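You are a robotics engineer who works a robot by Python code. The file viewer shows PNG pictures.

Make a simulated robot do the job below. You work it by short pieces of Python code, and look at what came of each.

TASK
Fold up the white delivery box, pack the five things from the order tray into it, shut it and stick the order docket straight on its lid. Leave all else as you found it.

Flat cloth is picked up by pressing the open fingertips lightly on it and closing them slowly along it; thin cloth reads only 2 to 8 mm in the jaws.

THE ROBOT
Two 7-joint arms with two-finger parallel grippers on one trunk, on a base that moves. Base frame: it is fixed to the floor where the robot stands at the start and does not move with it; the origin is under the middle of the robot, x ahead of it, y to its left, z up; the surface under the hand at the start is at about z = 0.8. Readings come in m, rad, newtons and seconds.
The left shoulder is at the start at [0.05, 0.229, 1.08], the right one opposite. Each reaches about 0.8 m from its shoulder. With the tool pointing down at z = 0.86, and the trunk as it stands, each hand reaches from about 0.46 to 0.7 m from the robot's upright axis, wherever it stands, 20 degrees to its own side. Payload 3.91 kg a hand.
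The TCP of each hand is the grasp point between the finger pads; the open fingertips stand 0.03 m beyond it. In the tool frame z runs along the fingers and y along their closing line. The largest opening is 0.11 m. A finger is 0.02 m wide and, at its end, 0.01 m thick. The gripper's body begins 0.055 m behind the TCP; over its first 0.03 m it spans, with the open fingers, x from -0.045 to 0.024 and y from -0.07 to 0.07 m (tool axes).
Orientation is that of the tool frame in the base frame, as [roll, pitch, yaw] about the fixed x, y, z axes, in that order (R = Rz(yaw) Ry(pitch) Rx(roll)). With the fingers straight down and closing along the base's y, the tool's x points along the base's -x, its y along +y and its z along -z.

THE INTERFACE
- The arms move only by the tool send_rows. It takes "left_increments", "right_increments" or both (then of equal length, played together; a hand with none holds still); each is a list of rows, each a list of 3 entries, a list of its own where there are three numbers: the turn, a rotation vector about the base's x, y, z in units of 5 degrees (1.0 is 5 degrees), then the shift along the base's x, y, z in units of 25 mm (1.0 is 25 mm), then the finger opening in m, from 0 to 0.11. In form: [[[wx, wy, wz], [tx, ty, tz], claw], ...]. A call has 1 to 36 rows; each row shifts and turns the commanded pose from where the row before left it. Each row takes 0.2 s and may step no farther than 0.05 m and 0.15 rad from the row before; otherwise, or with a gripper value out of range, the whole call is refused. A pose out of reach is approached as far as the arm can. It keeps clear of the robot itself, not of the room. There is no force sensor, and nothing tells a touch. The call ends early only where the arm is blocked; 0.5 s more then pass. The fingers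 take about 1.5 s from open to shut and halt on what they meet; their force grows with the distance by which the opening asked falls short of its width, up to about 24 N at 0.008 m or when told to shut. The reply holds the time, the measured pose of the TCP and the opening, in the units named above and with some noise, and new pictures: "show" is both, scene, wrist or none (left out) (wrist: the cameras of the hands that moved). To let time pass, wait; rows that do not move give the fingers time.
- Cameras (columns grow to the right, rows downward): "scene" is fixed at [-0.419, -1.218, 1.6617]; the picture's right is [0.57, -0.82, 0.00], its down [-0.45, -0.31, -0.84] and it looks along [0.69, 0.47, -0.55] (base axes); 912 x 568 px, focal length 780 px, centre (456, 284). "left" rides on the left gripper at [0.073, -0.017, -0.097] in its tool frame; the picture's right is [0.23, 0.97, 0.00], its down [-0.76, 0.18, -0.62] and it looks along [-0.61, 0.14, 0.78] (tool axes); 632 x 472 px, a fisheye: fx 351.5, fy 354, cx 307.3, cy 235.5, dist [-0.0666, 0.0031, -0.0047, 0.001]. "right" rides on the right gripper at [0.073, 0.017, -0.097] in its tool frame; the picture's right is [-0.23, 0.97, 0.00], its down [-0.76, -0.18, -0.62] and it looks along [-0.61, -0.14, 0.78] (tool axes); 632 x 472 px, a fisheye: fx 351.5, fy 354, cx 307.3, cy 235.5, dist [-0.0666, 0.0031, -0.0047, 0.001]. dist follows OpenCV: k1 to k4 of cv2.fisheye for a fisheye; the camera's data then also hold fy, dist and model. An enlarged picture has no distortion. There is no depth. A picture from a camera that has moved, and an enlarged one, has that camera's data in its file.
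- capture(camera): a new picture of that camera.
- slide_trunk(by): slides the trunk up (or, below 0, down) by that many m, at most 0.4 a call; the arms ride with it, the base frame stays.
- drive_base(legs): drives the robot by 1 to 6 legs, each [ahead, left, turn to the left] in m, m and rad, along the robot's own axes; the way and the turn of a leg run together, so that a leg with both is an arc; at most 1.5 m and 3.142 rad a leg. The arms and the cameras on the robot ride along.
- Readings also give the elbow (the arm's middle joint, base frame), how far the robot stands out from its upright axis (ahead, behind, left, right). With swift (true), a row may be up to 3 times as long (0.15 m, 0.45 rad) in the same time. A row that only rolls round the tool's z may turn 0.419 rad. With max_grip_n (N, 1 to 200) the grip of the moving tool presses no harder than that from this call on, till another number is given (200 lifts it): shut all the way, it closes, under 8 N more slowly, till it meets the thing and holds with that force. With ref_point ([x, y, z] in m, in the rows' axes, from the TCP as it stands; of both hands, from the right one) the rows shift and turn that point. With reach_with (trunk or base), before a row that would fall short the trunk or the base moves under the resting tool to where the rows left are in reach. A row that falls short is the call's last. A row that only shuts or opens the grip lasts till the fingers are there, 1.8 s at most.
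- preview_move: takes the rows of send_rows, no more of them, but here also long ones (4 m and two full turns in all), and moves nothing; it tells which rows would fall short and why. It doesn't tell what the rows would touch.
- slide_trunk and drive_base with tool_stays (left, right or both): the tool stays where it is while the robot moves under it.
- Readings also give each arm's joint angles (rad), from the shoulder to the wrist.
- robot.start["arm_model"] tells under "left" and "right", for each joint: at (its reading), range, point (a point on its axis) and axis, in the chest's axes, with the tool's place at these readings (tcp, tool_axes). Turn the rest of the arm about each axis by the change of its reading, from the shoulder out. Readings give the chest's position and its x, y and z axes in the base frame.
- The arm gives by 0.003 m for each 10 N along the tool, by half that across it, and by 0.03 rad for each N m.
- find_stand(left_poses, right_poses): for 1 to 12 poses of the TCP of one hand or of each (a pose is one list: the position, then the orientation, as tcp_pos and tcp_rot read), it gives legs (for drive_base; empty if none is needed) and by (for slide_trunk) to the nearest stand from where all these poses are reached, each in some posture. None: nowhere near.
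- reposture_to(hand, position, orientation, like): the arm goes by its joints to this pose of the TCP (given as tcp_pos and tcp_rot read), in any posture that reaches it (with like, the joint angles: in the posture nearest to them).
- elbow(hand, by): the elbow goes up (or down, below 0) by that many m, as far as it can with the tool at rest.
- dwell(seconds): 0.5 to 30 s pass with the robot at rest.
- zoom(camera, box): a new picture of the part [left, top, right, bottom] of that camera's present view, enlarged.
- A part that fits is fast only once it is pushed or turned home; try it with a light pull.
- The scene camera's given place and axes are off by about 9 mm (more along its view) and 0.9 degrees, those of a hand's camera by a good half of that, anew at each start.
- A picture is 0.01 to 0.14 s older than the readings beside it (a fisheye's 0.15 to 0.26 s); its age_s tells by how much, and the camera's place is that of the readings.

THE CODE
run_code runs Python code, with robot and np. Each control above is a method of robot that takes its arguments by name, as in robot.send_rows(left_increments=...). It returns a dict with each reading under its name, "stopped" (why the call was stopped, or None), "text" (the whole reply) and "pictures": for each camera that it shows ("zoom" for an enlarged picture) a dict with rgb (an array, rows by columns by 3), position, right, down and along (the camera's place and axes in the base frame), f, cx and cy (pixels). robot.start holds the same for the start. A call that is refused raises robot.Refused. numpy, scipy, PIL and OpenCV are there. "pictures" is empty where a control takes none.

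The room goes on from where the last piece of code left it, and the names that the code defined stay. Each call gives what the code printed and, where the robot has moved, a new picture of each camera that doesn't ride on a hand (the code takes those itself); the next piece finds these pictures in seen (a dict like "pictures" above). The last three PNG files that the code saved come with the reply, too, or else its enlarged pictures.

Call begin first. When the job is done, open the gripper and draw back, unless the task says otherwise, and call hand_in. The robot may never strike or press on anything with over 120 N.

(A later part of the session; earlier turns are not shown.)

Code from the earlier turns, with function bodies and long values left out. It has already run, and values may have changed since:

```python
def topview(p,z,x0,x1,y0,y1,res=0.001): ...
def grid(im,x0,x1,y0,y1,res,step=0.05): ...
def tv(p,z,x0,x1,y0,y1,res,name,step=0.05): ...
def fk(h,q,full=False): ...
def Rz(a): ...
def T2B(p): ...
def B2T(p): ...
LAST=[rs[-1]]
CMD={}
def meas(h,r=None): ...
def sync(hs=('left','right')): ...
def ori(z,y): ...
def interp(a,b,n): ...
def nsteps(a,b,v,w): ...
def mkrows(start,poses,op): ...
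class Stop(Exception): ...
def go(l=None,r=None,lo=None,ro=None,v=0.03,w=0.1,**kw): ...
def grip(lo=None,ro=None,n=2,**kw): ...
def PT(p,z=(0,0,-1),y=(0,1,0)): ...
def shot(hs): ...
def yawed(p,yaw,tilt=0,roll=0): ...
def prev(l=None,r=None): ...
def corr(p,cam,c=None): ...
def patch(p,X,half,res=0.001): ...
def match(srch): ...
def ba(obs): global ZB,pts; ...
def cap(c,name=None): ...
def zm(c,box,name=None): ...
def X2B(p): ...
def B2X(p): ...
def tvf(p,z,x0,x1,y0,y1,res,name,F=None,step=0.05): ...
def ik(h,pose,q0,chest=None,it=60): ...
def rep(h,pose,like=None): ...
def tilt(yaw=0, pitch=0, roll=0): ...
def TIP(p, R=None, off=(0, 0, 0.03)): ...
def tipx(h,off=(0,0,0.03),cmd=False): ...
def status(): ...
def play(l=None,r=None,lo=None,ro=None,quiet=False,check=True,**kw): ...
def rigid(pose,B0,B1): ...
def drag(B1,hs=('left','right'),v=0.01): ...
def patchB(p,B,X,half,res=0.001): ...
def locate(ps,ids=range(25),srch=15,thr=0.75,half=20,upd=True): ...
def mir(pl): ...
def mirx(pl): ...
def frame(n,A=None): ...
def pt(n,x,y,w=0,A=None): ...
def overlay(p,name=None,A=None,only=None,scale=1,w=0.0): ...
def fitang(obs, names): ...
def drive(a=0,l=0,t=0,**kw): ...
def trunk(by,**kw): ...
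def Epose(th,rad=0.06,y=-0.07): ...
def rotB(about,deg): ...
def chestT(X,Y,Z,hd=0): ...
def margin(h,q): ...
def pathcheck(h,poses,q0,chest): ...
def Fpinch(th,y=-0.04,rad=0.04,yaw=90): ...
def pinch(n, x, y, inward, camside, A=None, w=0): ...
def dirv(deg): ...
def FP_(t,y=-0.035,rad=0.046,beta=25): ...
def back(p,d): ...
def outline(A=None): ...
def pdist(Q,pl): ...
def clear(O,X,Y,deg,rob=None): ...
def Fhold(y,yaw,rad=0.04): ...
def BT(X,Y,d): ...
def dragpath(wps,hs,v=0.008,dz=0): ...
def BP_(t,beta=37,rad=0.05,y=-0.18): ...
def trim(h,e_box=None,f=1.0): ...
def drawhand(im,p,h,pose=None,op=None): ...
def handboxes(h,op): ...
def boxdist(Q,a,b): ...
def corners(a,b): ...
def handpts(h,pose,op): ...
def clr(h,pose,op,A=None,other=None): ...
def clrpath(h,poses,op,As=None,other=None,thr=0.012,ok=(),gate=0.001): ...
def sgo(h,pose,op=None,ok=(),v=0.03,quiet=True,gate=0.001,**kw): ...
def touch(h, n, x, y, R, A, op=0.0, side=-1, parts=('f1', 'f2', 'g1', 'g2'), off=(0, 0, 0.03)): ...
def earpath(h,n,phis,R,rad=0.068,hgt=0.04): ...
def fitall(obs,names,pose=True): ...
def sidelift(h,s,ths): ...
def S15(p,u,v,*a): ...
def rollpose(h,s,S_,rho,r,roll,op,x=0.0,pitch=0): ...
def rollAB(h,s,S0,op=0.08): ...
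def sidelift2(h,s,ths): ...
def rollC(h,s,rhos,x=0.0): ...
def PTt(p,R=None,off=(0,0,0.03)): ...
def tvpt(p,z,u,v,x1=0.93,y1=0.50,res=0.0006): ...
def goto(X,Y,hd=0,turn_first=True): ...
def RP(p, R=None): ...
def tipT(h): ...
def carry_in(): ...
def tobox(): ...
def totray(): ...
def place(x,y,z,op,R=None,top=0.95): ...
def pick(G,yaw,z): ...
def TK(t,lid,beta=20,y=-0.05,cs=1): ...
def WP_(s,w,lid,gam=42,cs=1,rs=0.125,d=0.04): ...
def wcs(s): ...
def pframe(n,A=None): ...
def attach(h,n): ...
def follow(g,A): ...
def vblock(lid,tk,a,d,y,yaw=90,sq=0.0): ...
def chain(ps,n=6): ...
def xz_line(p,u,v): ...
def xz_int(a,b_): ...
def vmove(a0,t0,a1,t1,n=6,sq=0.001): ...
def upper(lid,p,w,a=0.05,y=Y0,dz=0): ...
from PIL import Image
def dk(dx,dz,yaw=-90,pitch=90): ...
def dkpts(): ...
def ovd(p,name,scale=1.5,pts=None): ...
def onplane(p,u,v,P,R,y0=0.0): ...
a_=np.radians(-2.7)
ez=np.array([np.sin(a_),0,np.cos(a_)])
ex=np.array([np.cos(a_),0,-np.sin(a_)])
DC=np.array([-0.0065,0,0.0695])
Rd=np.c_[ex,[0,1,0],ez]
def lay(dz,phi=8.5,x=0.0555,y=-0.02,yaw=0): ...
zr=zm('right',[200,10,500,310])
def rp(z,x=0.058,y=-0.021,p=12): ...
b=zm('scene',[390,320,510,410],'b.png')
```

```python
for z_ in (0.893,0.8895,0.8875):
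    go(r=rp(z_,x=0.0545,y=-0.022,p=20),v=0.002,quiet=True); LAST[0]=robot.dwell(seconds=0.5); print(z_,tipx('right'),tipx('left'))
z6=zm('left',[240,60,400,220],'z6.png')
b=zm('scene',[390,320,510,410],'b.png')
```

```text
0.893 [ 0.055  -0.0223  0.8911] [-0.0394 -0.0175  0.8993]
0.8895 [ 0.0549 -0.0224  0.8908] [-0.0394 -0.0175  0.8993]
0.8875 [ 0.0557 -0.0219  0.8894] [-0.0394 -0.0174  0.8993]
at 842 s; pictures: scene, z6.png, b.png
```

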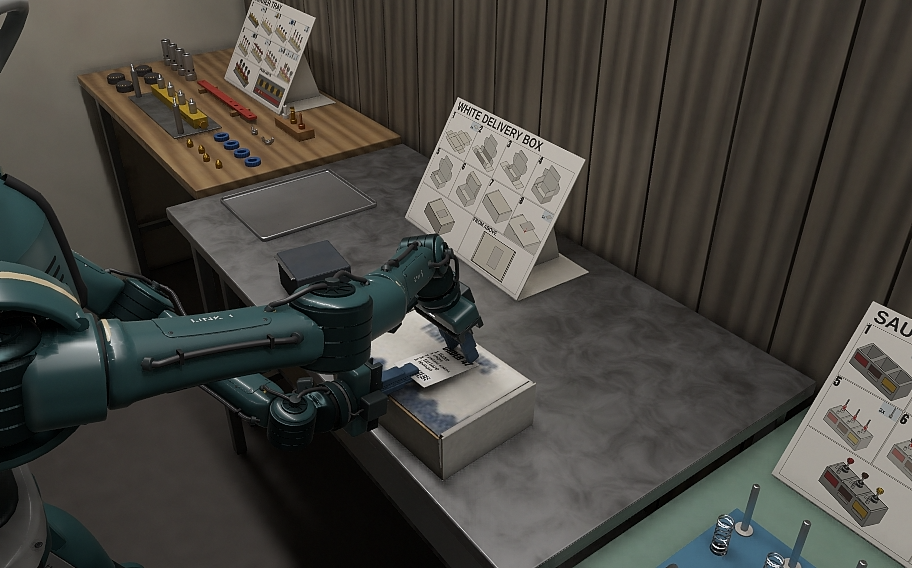

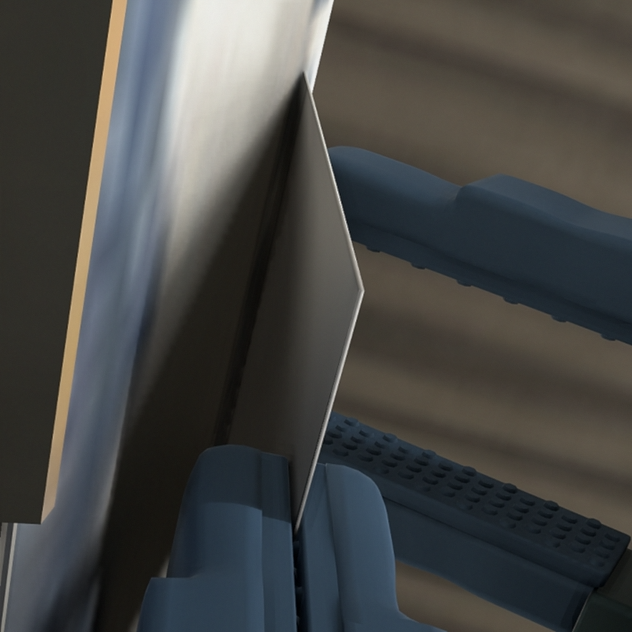

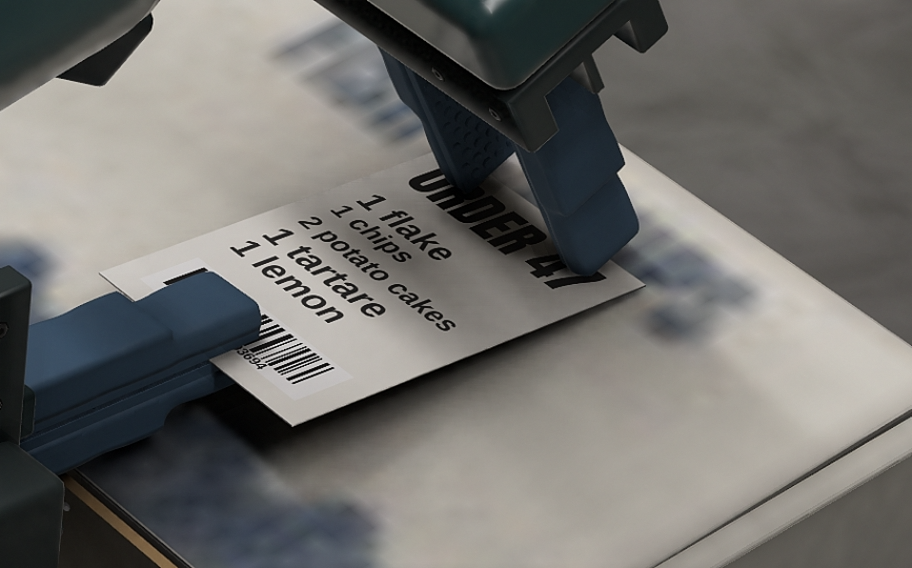

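```python
go(r=rp(0.8855,x=0.0545,y=-0.022,p=20),v=0.002,quiet=True); LAST[0]=robot.dwell(seconds=0.6); status()
z6=zm('left',[240,60,400,220],'z6.png')
b=zm('scene',[390,320,510,410],'b.png')
```

```text
l tip [-0.0393 -0.0173  0.8994] err mm [ 0.4 -0.9 -0.6] rot [-0.3 -0.2 -0.2] open 0.0 q [ 0.68 -0.12 -1.42  1.09 -0.8  -1.33  0.16]
r tip [ 0.0558 -0.0219  0.8893] err mm [1.1 0.2 3.7] rot [-0.2 -0.3  0.1] open 0.0354 q [ 1.37  0.12 -1.72  0.8   1.31 -1.03  0.73]
at 843 s; pictures: scene, z6.png, b.png
```

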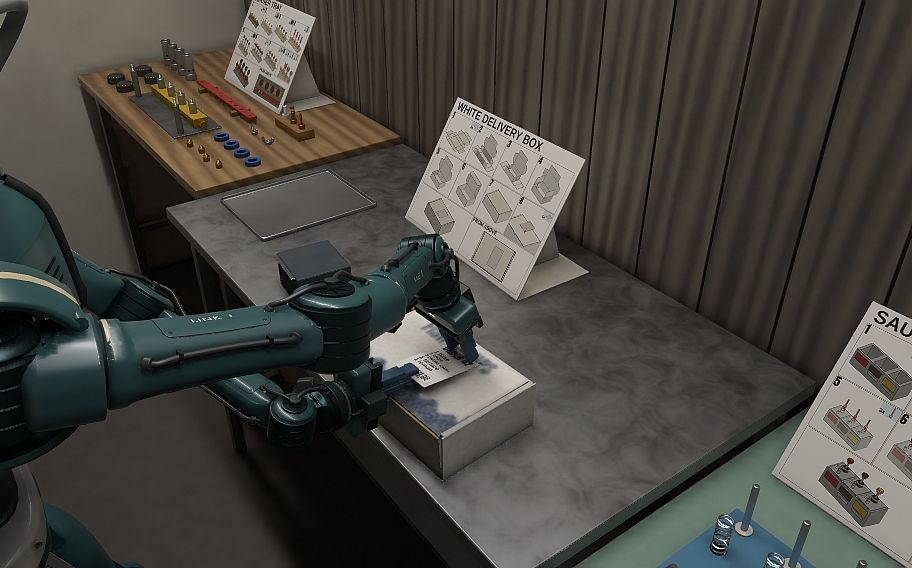

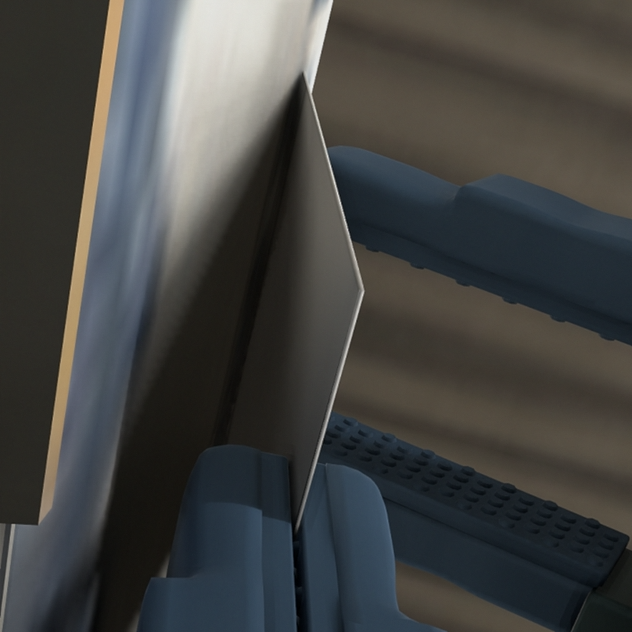

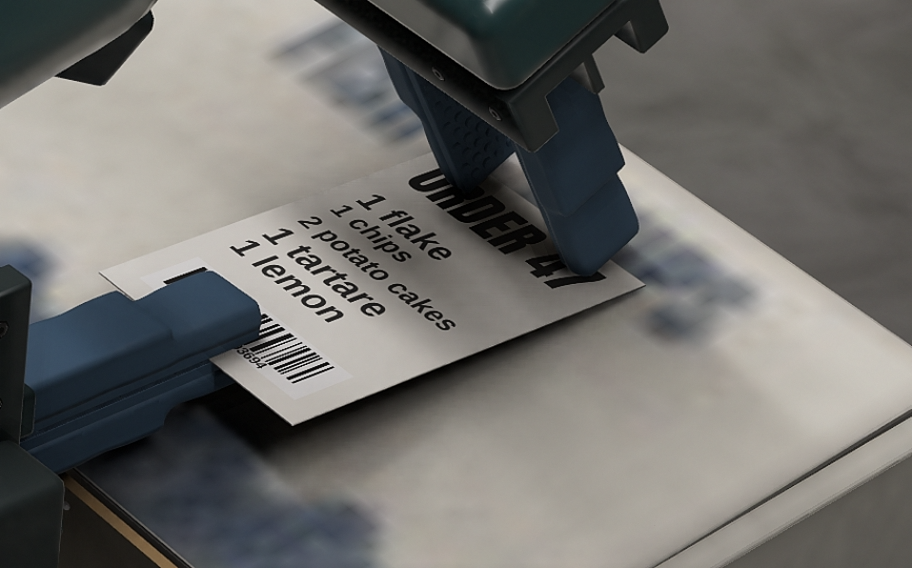

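```python
Pl=CMD['left']; Pl=(Pl[0]+[0,0,0.002],Pl[1])
play(l=[Pl]*4,lo=0.007,quiet=True)
print(LAST[0]['left_opening'])
b=zm('scene',[390,320,510,410],'b0.png')
go(l=back(Pl,0.035),lo=0.007,v=0.003)
LAST[0]=robot.dwell(seconds=0.8); status()
z6=zm('left',[200,40,420,260],'z6.png')
b=zm('scene',[390,320,510,410],'b.png')
```

```text
0.0082
l tip [-0.0748 -0.0195  0.9067] err mm [-0.5 -1.2 -0.5] rot [-0.3 -0.2 -0.2] open 0.0081 q [ 0.63 -0.09 -1.44  1.22 -0.83 -1.42  0.11]
r tip [ 0.0549 -0.021   0.8884] err mm [0.3 0.8 2.9] rot [ 0.2 -0.2  0.2] open 0.0353 q [ 1.37  0.12 -1.72  0.8   1.31 -1.03  0.72]
l tip [-0.0745 -0.0196  0.9069] err mm [-0.3 -1.3 -0.3] rot [-0.3 -0.2 -0.2] open 0.0081 q [ 0.63 -0.1  -1.44  1.22 -0.83 -1.42  0.11]
r tip [ 0.0549 -0.021   0.8884] err mm [0.3 0.8 2.9] rot [ 0.2 -0.2  0.2] open 0.0353 q [ 1.37  0.12 -1.72  0.8   1.31 -1.03  0.72]
at 848 s; pictures: scene, b0.png, z6.png, b.png
```

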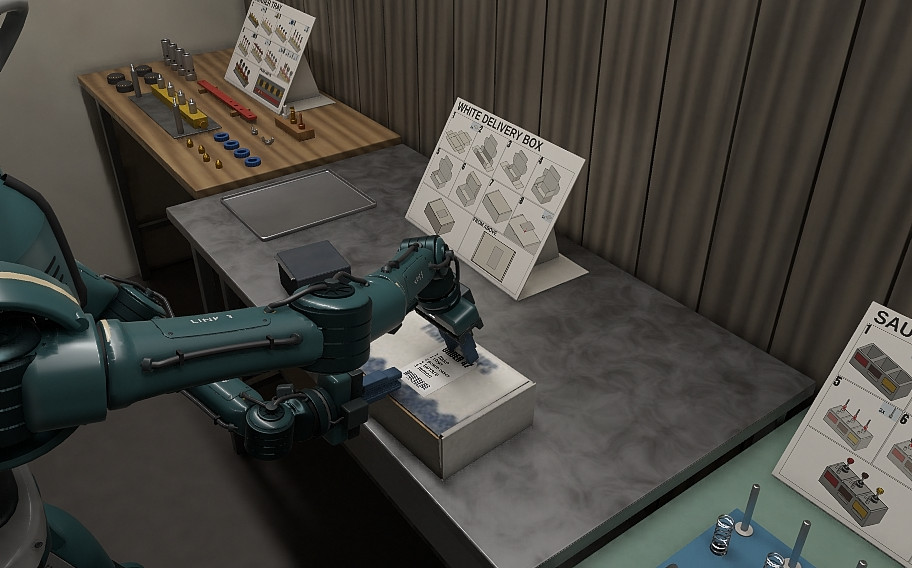

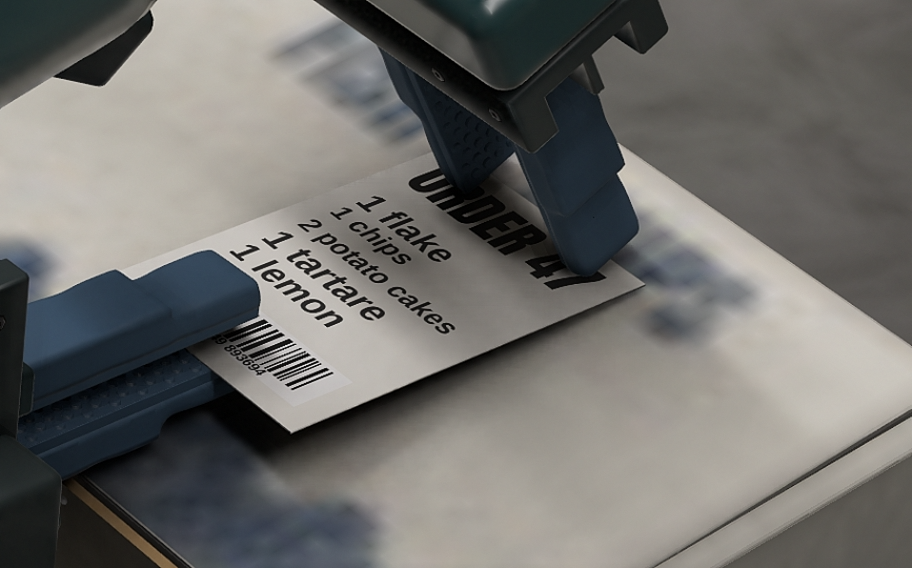

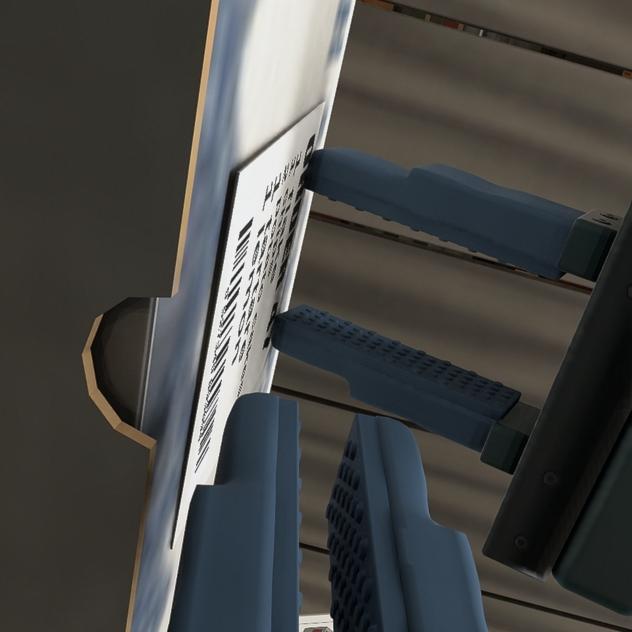

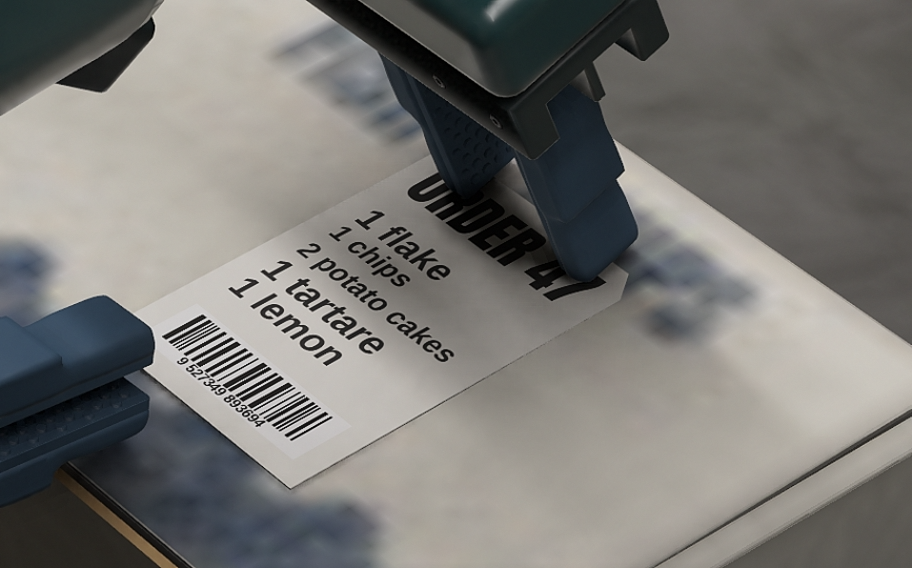

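```python
go(l=back(CMD['left'],0.07),lo=0.03,v=0.015,quiet=True)
go(r=rp(0.90,x=0.054,y=-0.022,p=20),v=0.004,quiet=True)
LAST[0]=robot.dwell(seconds=0.5)
b=zm('scene',[390,320,510,410],'b0.png')
def press(x,p,zc,op=0.035,y=-0.022,d=0.0045):
    sgo('right',rp(zc+0.012,x=x,y=y,p=p),op,v=0.012)
    go(r=rp(zc-d,x=x,y=y,p=p),v=0.003,quiet=True); LAST[0]=robot.dwell(seconds=2.0)
    print('press',x,zc-d,tipx('right'))
press(0.005,10,0.8855)
b=zm('scene',[390,320,510,410],'b1.png')
go(r=rp(0.899,x=0.005,y=-0.022,p=10),v=0.004,quiet=True)
LAST[0]=robot.dwell(seconds=0.5)
b=zm('scene',[390,320,510,410],'b2.png')
```

```text
press 0.005 0.881 [ 0.006  -0.0199  0.8852]
at 857 s; pictures: scene, b0.png, b1.png, b2.png
```

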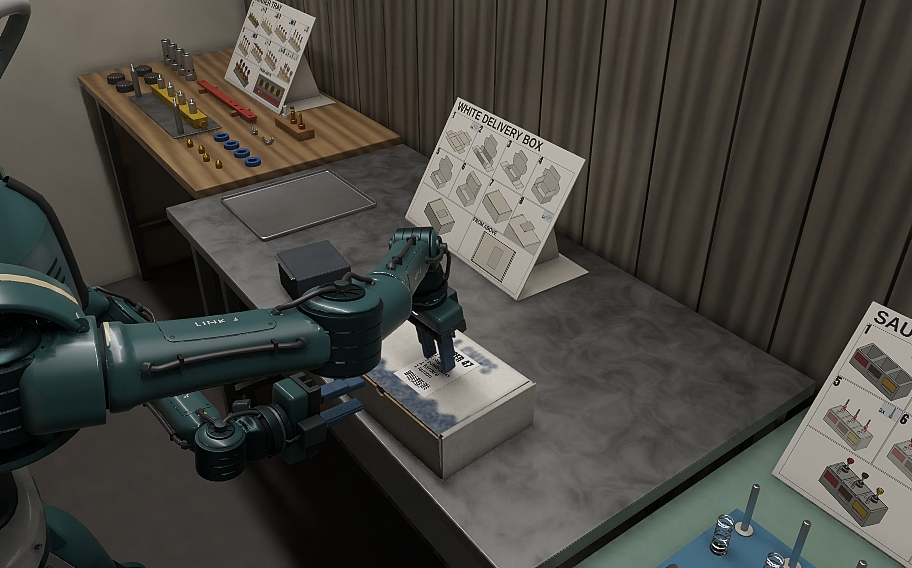

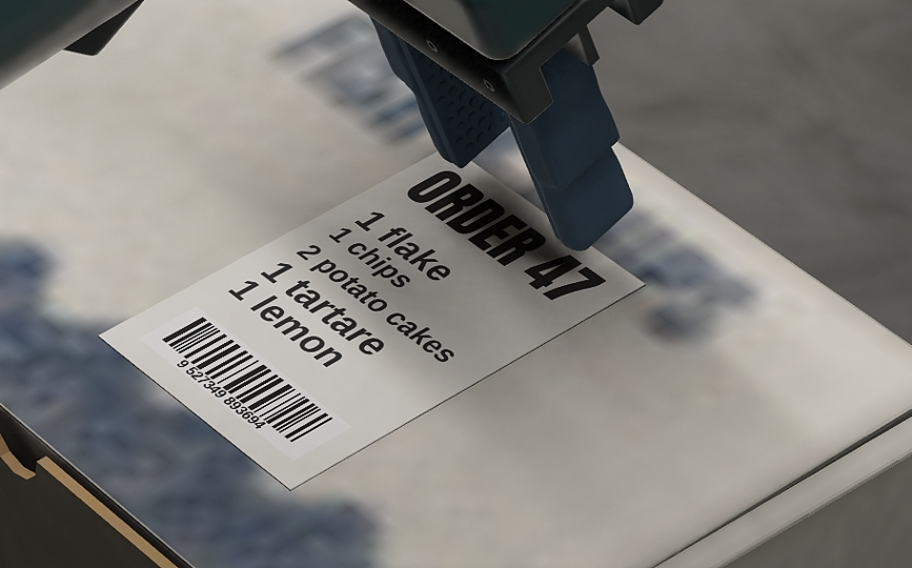

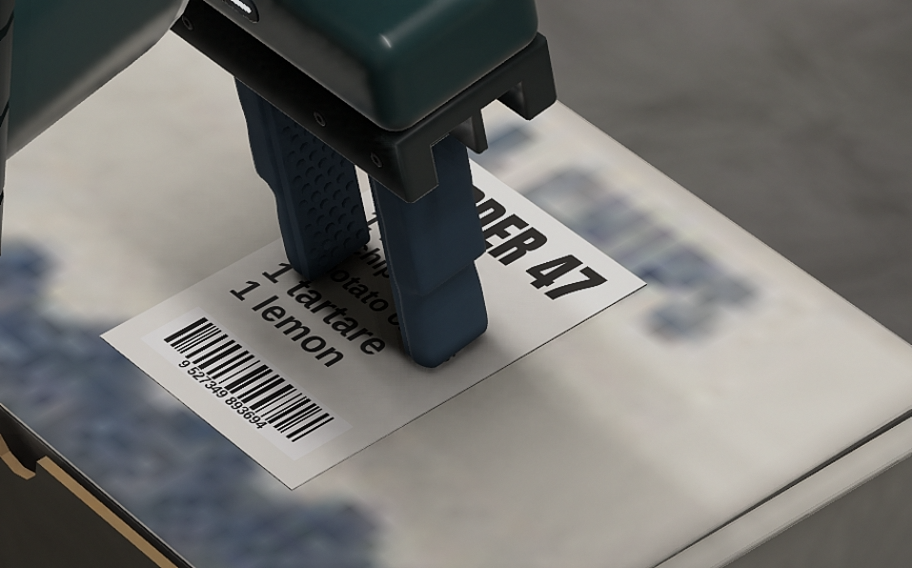

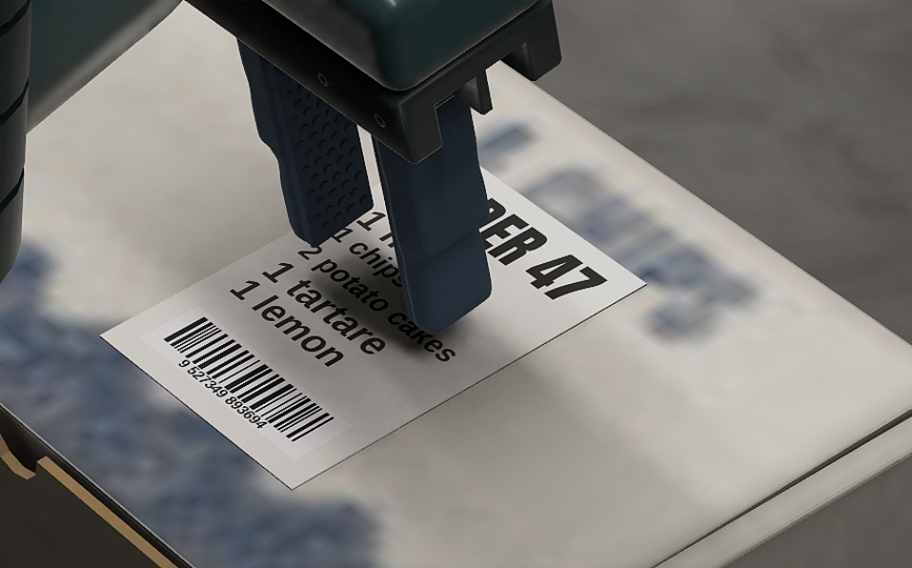

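```python
press(-0.036,8,0.8835,d=0.005)
go(r=rp(0.897,x=-0.036,y=-0.022,p=8),v=0.004,quiet=True)
press(0.045,14,0.8870,d=0.005)
go(r=rp(0.90,x=0.045,y=-0.022,p=14),v=0.004,quiet=True)
press(0.005,10,0.8855,op=0.004,d=0.006)
go(r=rp(0.899,x=0.005,y=-0.022,p=10),v=0.004,quiet=True); LAST[0]=robot.dwell(seconds=0.5)
bA=zm('scene',[390,320,510,410],'b0.png')
# light stroke
go(r=rp(0.8835,x=0.005,y=-0.022,p=10),v=0.003,quiet=True); LAST[0]=robot.dwell(seconds=0.5); print(tipx('right'))
go(r=rp(0.8835,x=0.005,y=-0.016,p=10),v=0.001,quiet=True); LAST[0]=robot.dwell(seconds=0.5); print(tipx('right'))
bB=zm('scene',[390,320,510,410],'b1.png')
go(r=rp(0.899,x=0.005,y=-0.017,p=10),v=0.004,quiet=True); LAST[0]=robot.dwell(seconds=0.5)
bC=zm('scene',[390,320,510,410],'b2.png')
```

```text
press -0.036 0.8785 [-0.0341 -0.0205  0.8845]
press 0.045 0.882 [ 0.0452 -0.0218  0.8877]
press 0.005 0.8795 [ 0.0045 -0.0202  0.885 ]
[ 0.0056 -0.0207  0.8866]
[ 0.0054 -0.017   0.8855]
at 881 s; pictures: scene, b0.png, b1.png, b2.png
```

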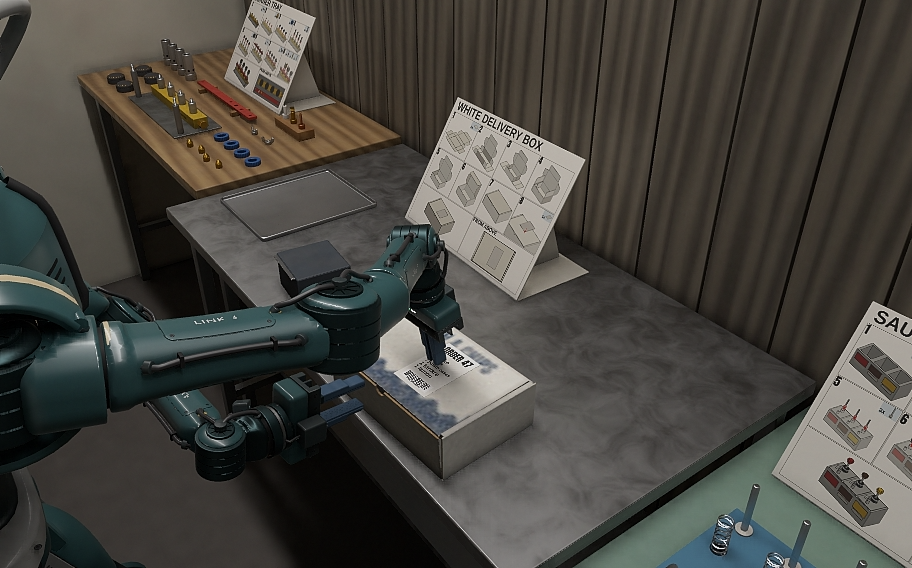

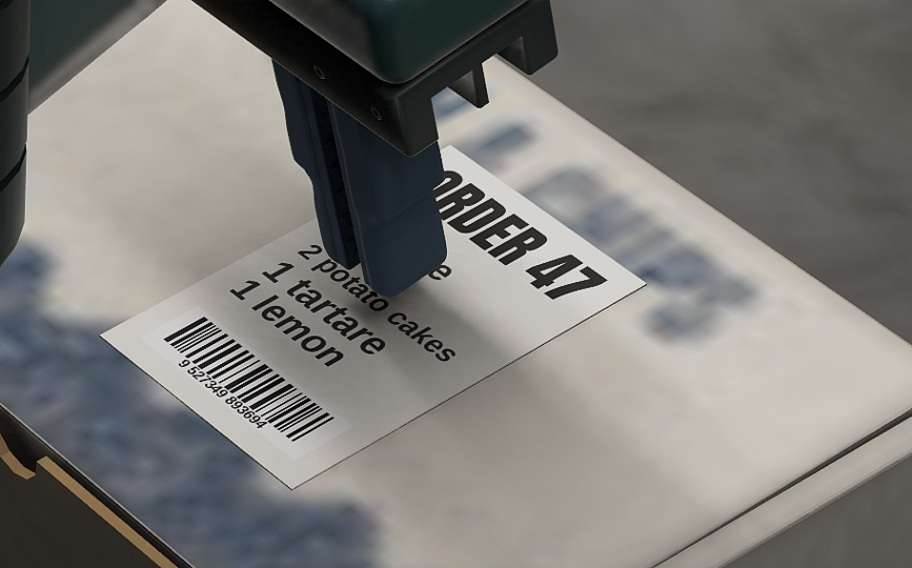

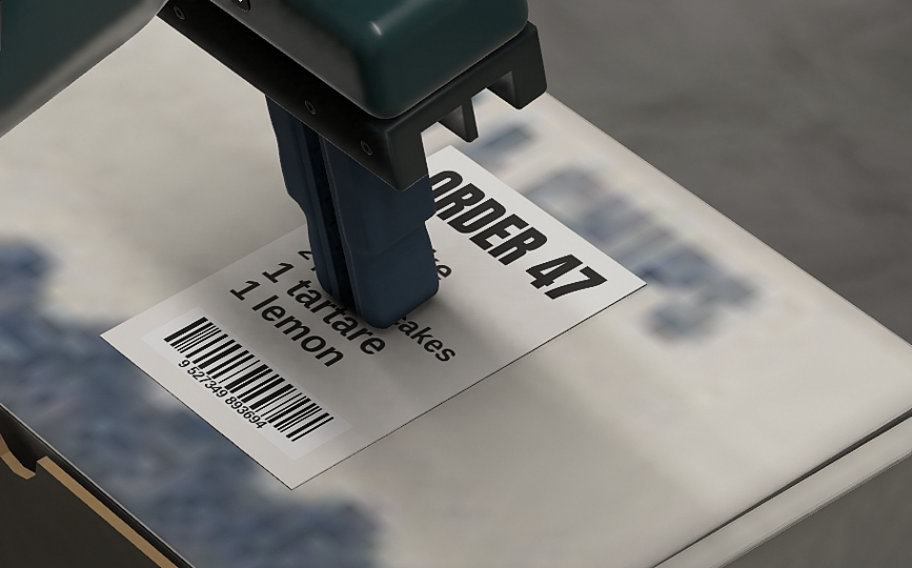

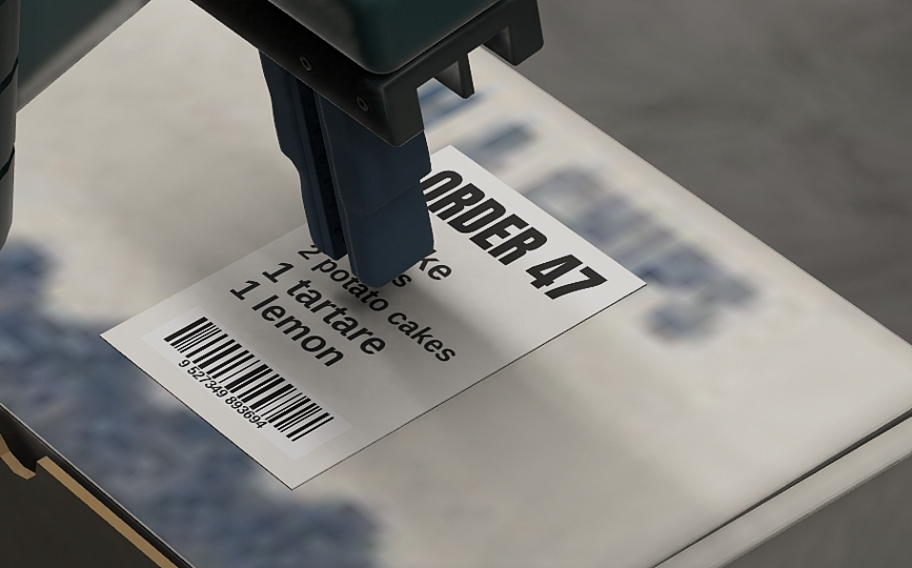

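```python
sgo('left',TIP((-0.20,0.12,0.92),tilt(-90,80)),0.08,v=0.025)
sgo('right',TIP((0.0,-0.02,0.95),tilt(0,8)),0.11)
sgo('right',TIP((-0.02,0.0,1.06),tilt(0,-12)),0.11)
LAST[0]=robot.dwell(seconds=1.5); status()
r1=cap('right','r.png')
tvf(r1,0.885,-0.13,0.13,-0.18,0.18,0.0004,'top.png')
```

```text
l tip [-0.2008  0.118   0.9203] err mm [-0.8 -2.   0.4] rot [-0.1  0.1  0.1] open 0.0804 q [ 0.45  0.42 -1.58  2.   -0.95 -1.66  0.01]
r tip [-0.0197  0.0003  1.0577] err mm [ 0.3  0.3 -2.3] rot [-0.  -0.   0.1] open 0.1099 q [ 1.64 -0.16 -1.57  0.28  1.68 -1.82  0.38]
at 888 s; pictures: scene, r.png, top.png
```

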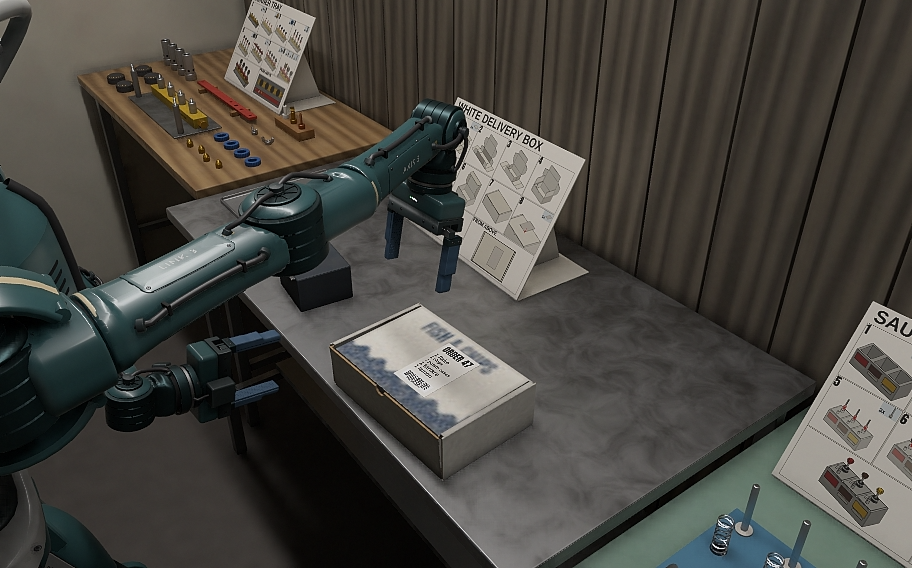

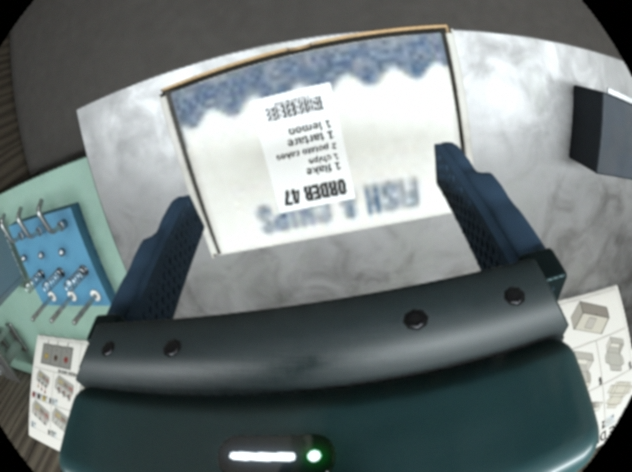

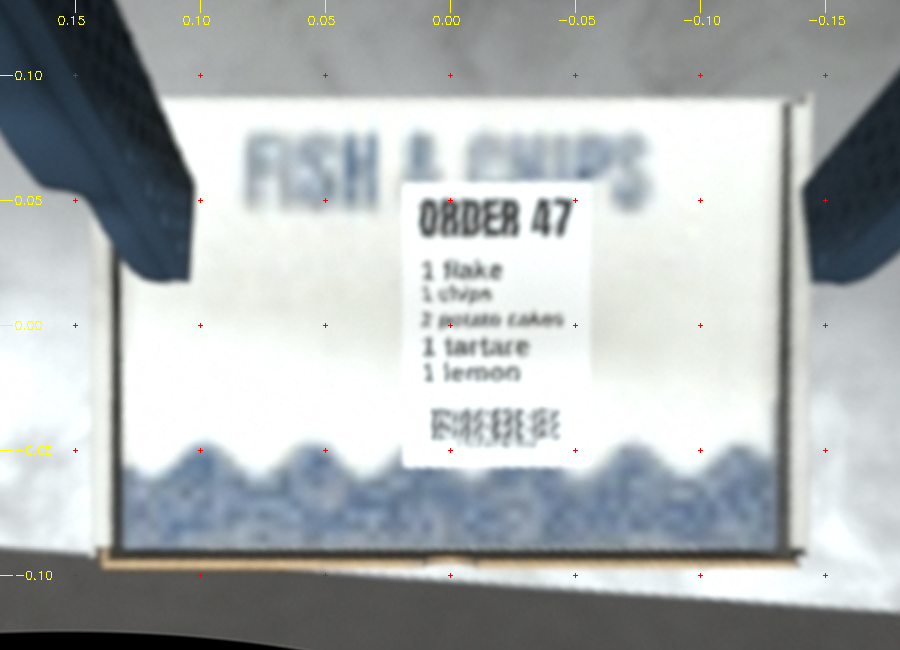

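```python
sgo('right',TIP((-0.10,-0.10,1.03),tilt(0,10)),0.11)
r=robot.drive_base(legs=[[-0.15,0.10,0]]); LAST[0]=r; sync(); print(r['stopped'])
LAST[0]=robot.dwell(seconds=15); status()
s=cap('scene','s.png')
b=zm('scene',[310,290,560,490],'b.png')
s0=robot.start['pictures']['scene']['rgb']
Image.fromarray(np.vstack([s0,s['rgb']])).save('s.png')
```

```text
None
l tip [-0.3413  0.226   0.9195] err mm [-0.3  0.  -0.1] rot [0. 0. 0.] open 0.0804 q [ 0.46  0.42 -1.59  1.99 -0.94 -1.66  0.02]
r tip [-0.2427  0.0114  1.0271] err mm [-0.2  0.  -0.3] rot [ 0.2 -0.   0. ] open 0.1099 q [ 1.62  0.67 -1.62  1.71  1.47 -1.46  0.98]
at 906 s; pictures: scene, b.png, s.png
```

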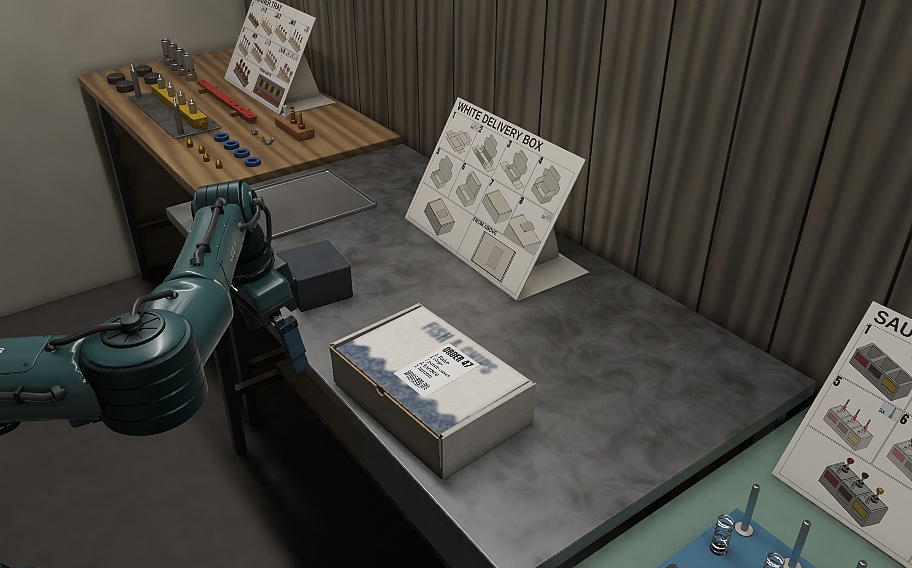

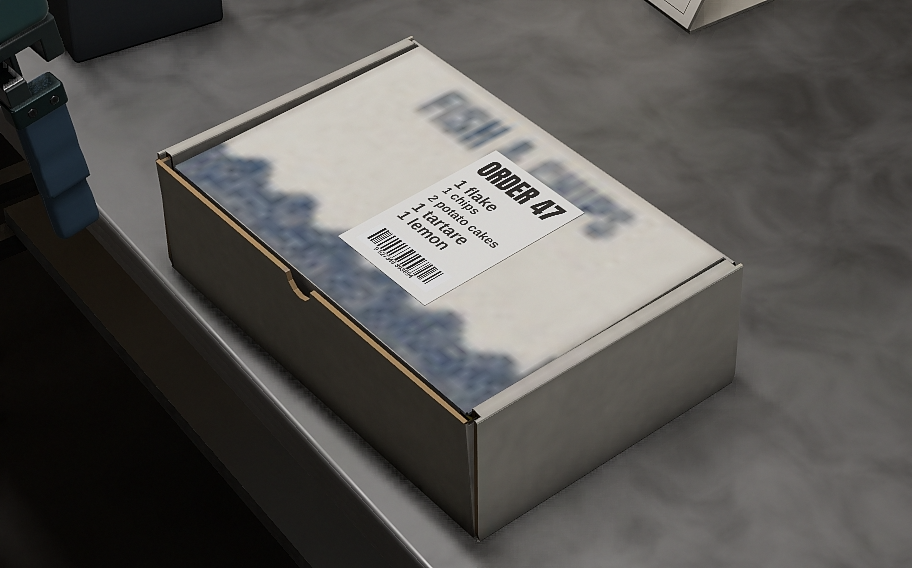

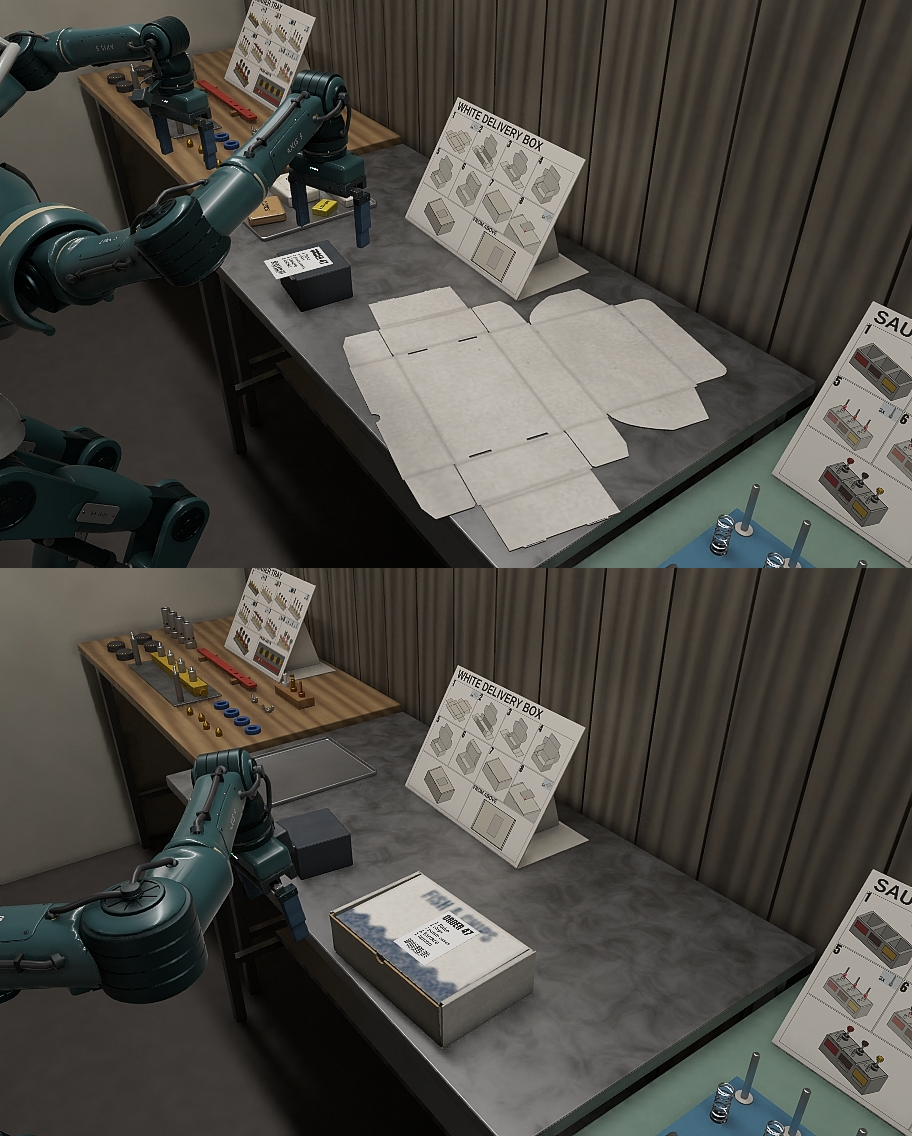

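Request:
hand_in()

```text
Handed in.
```

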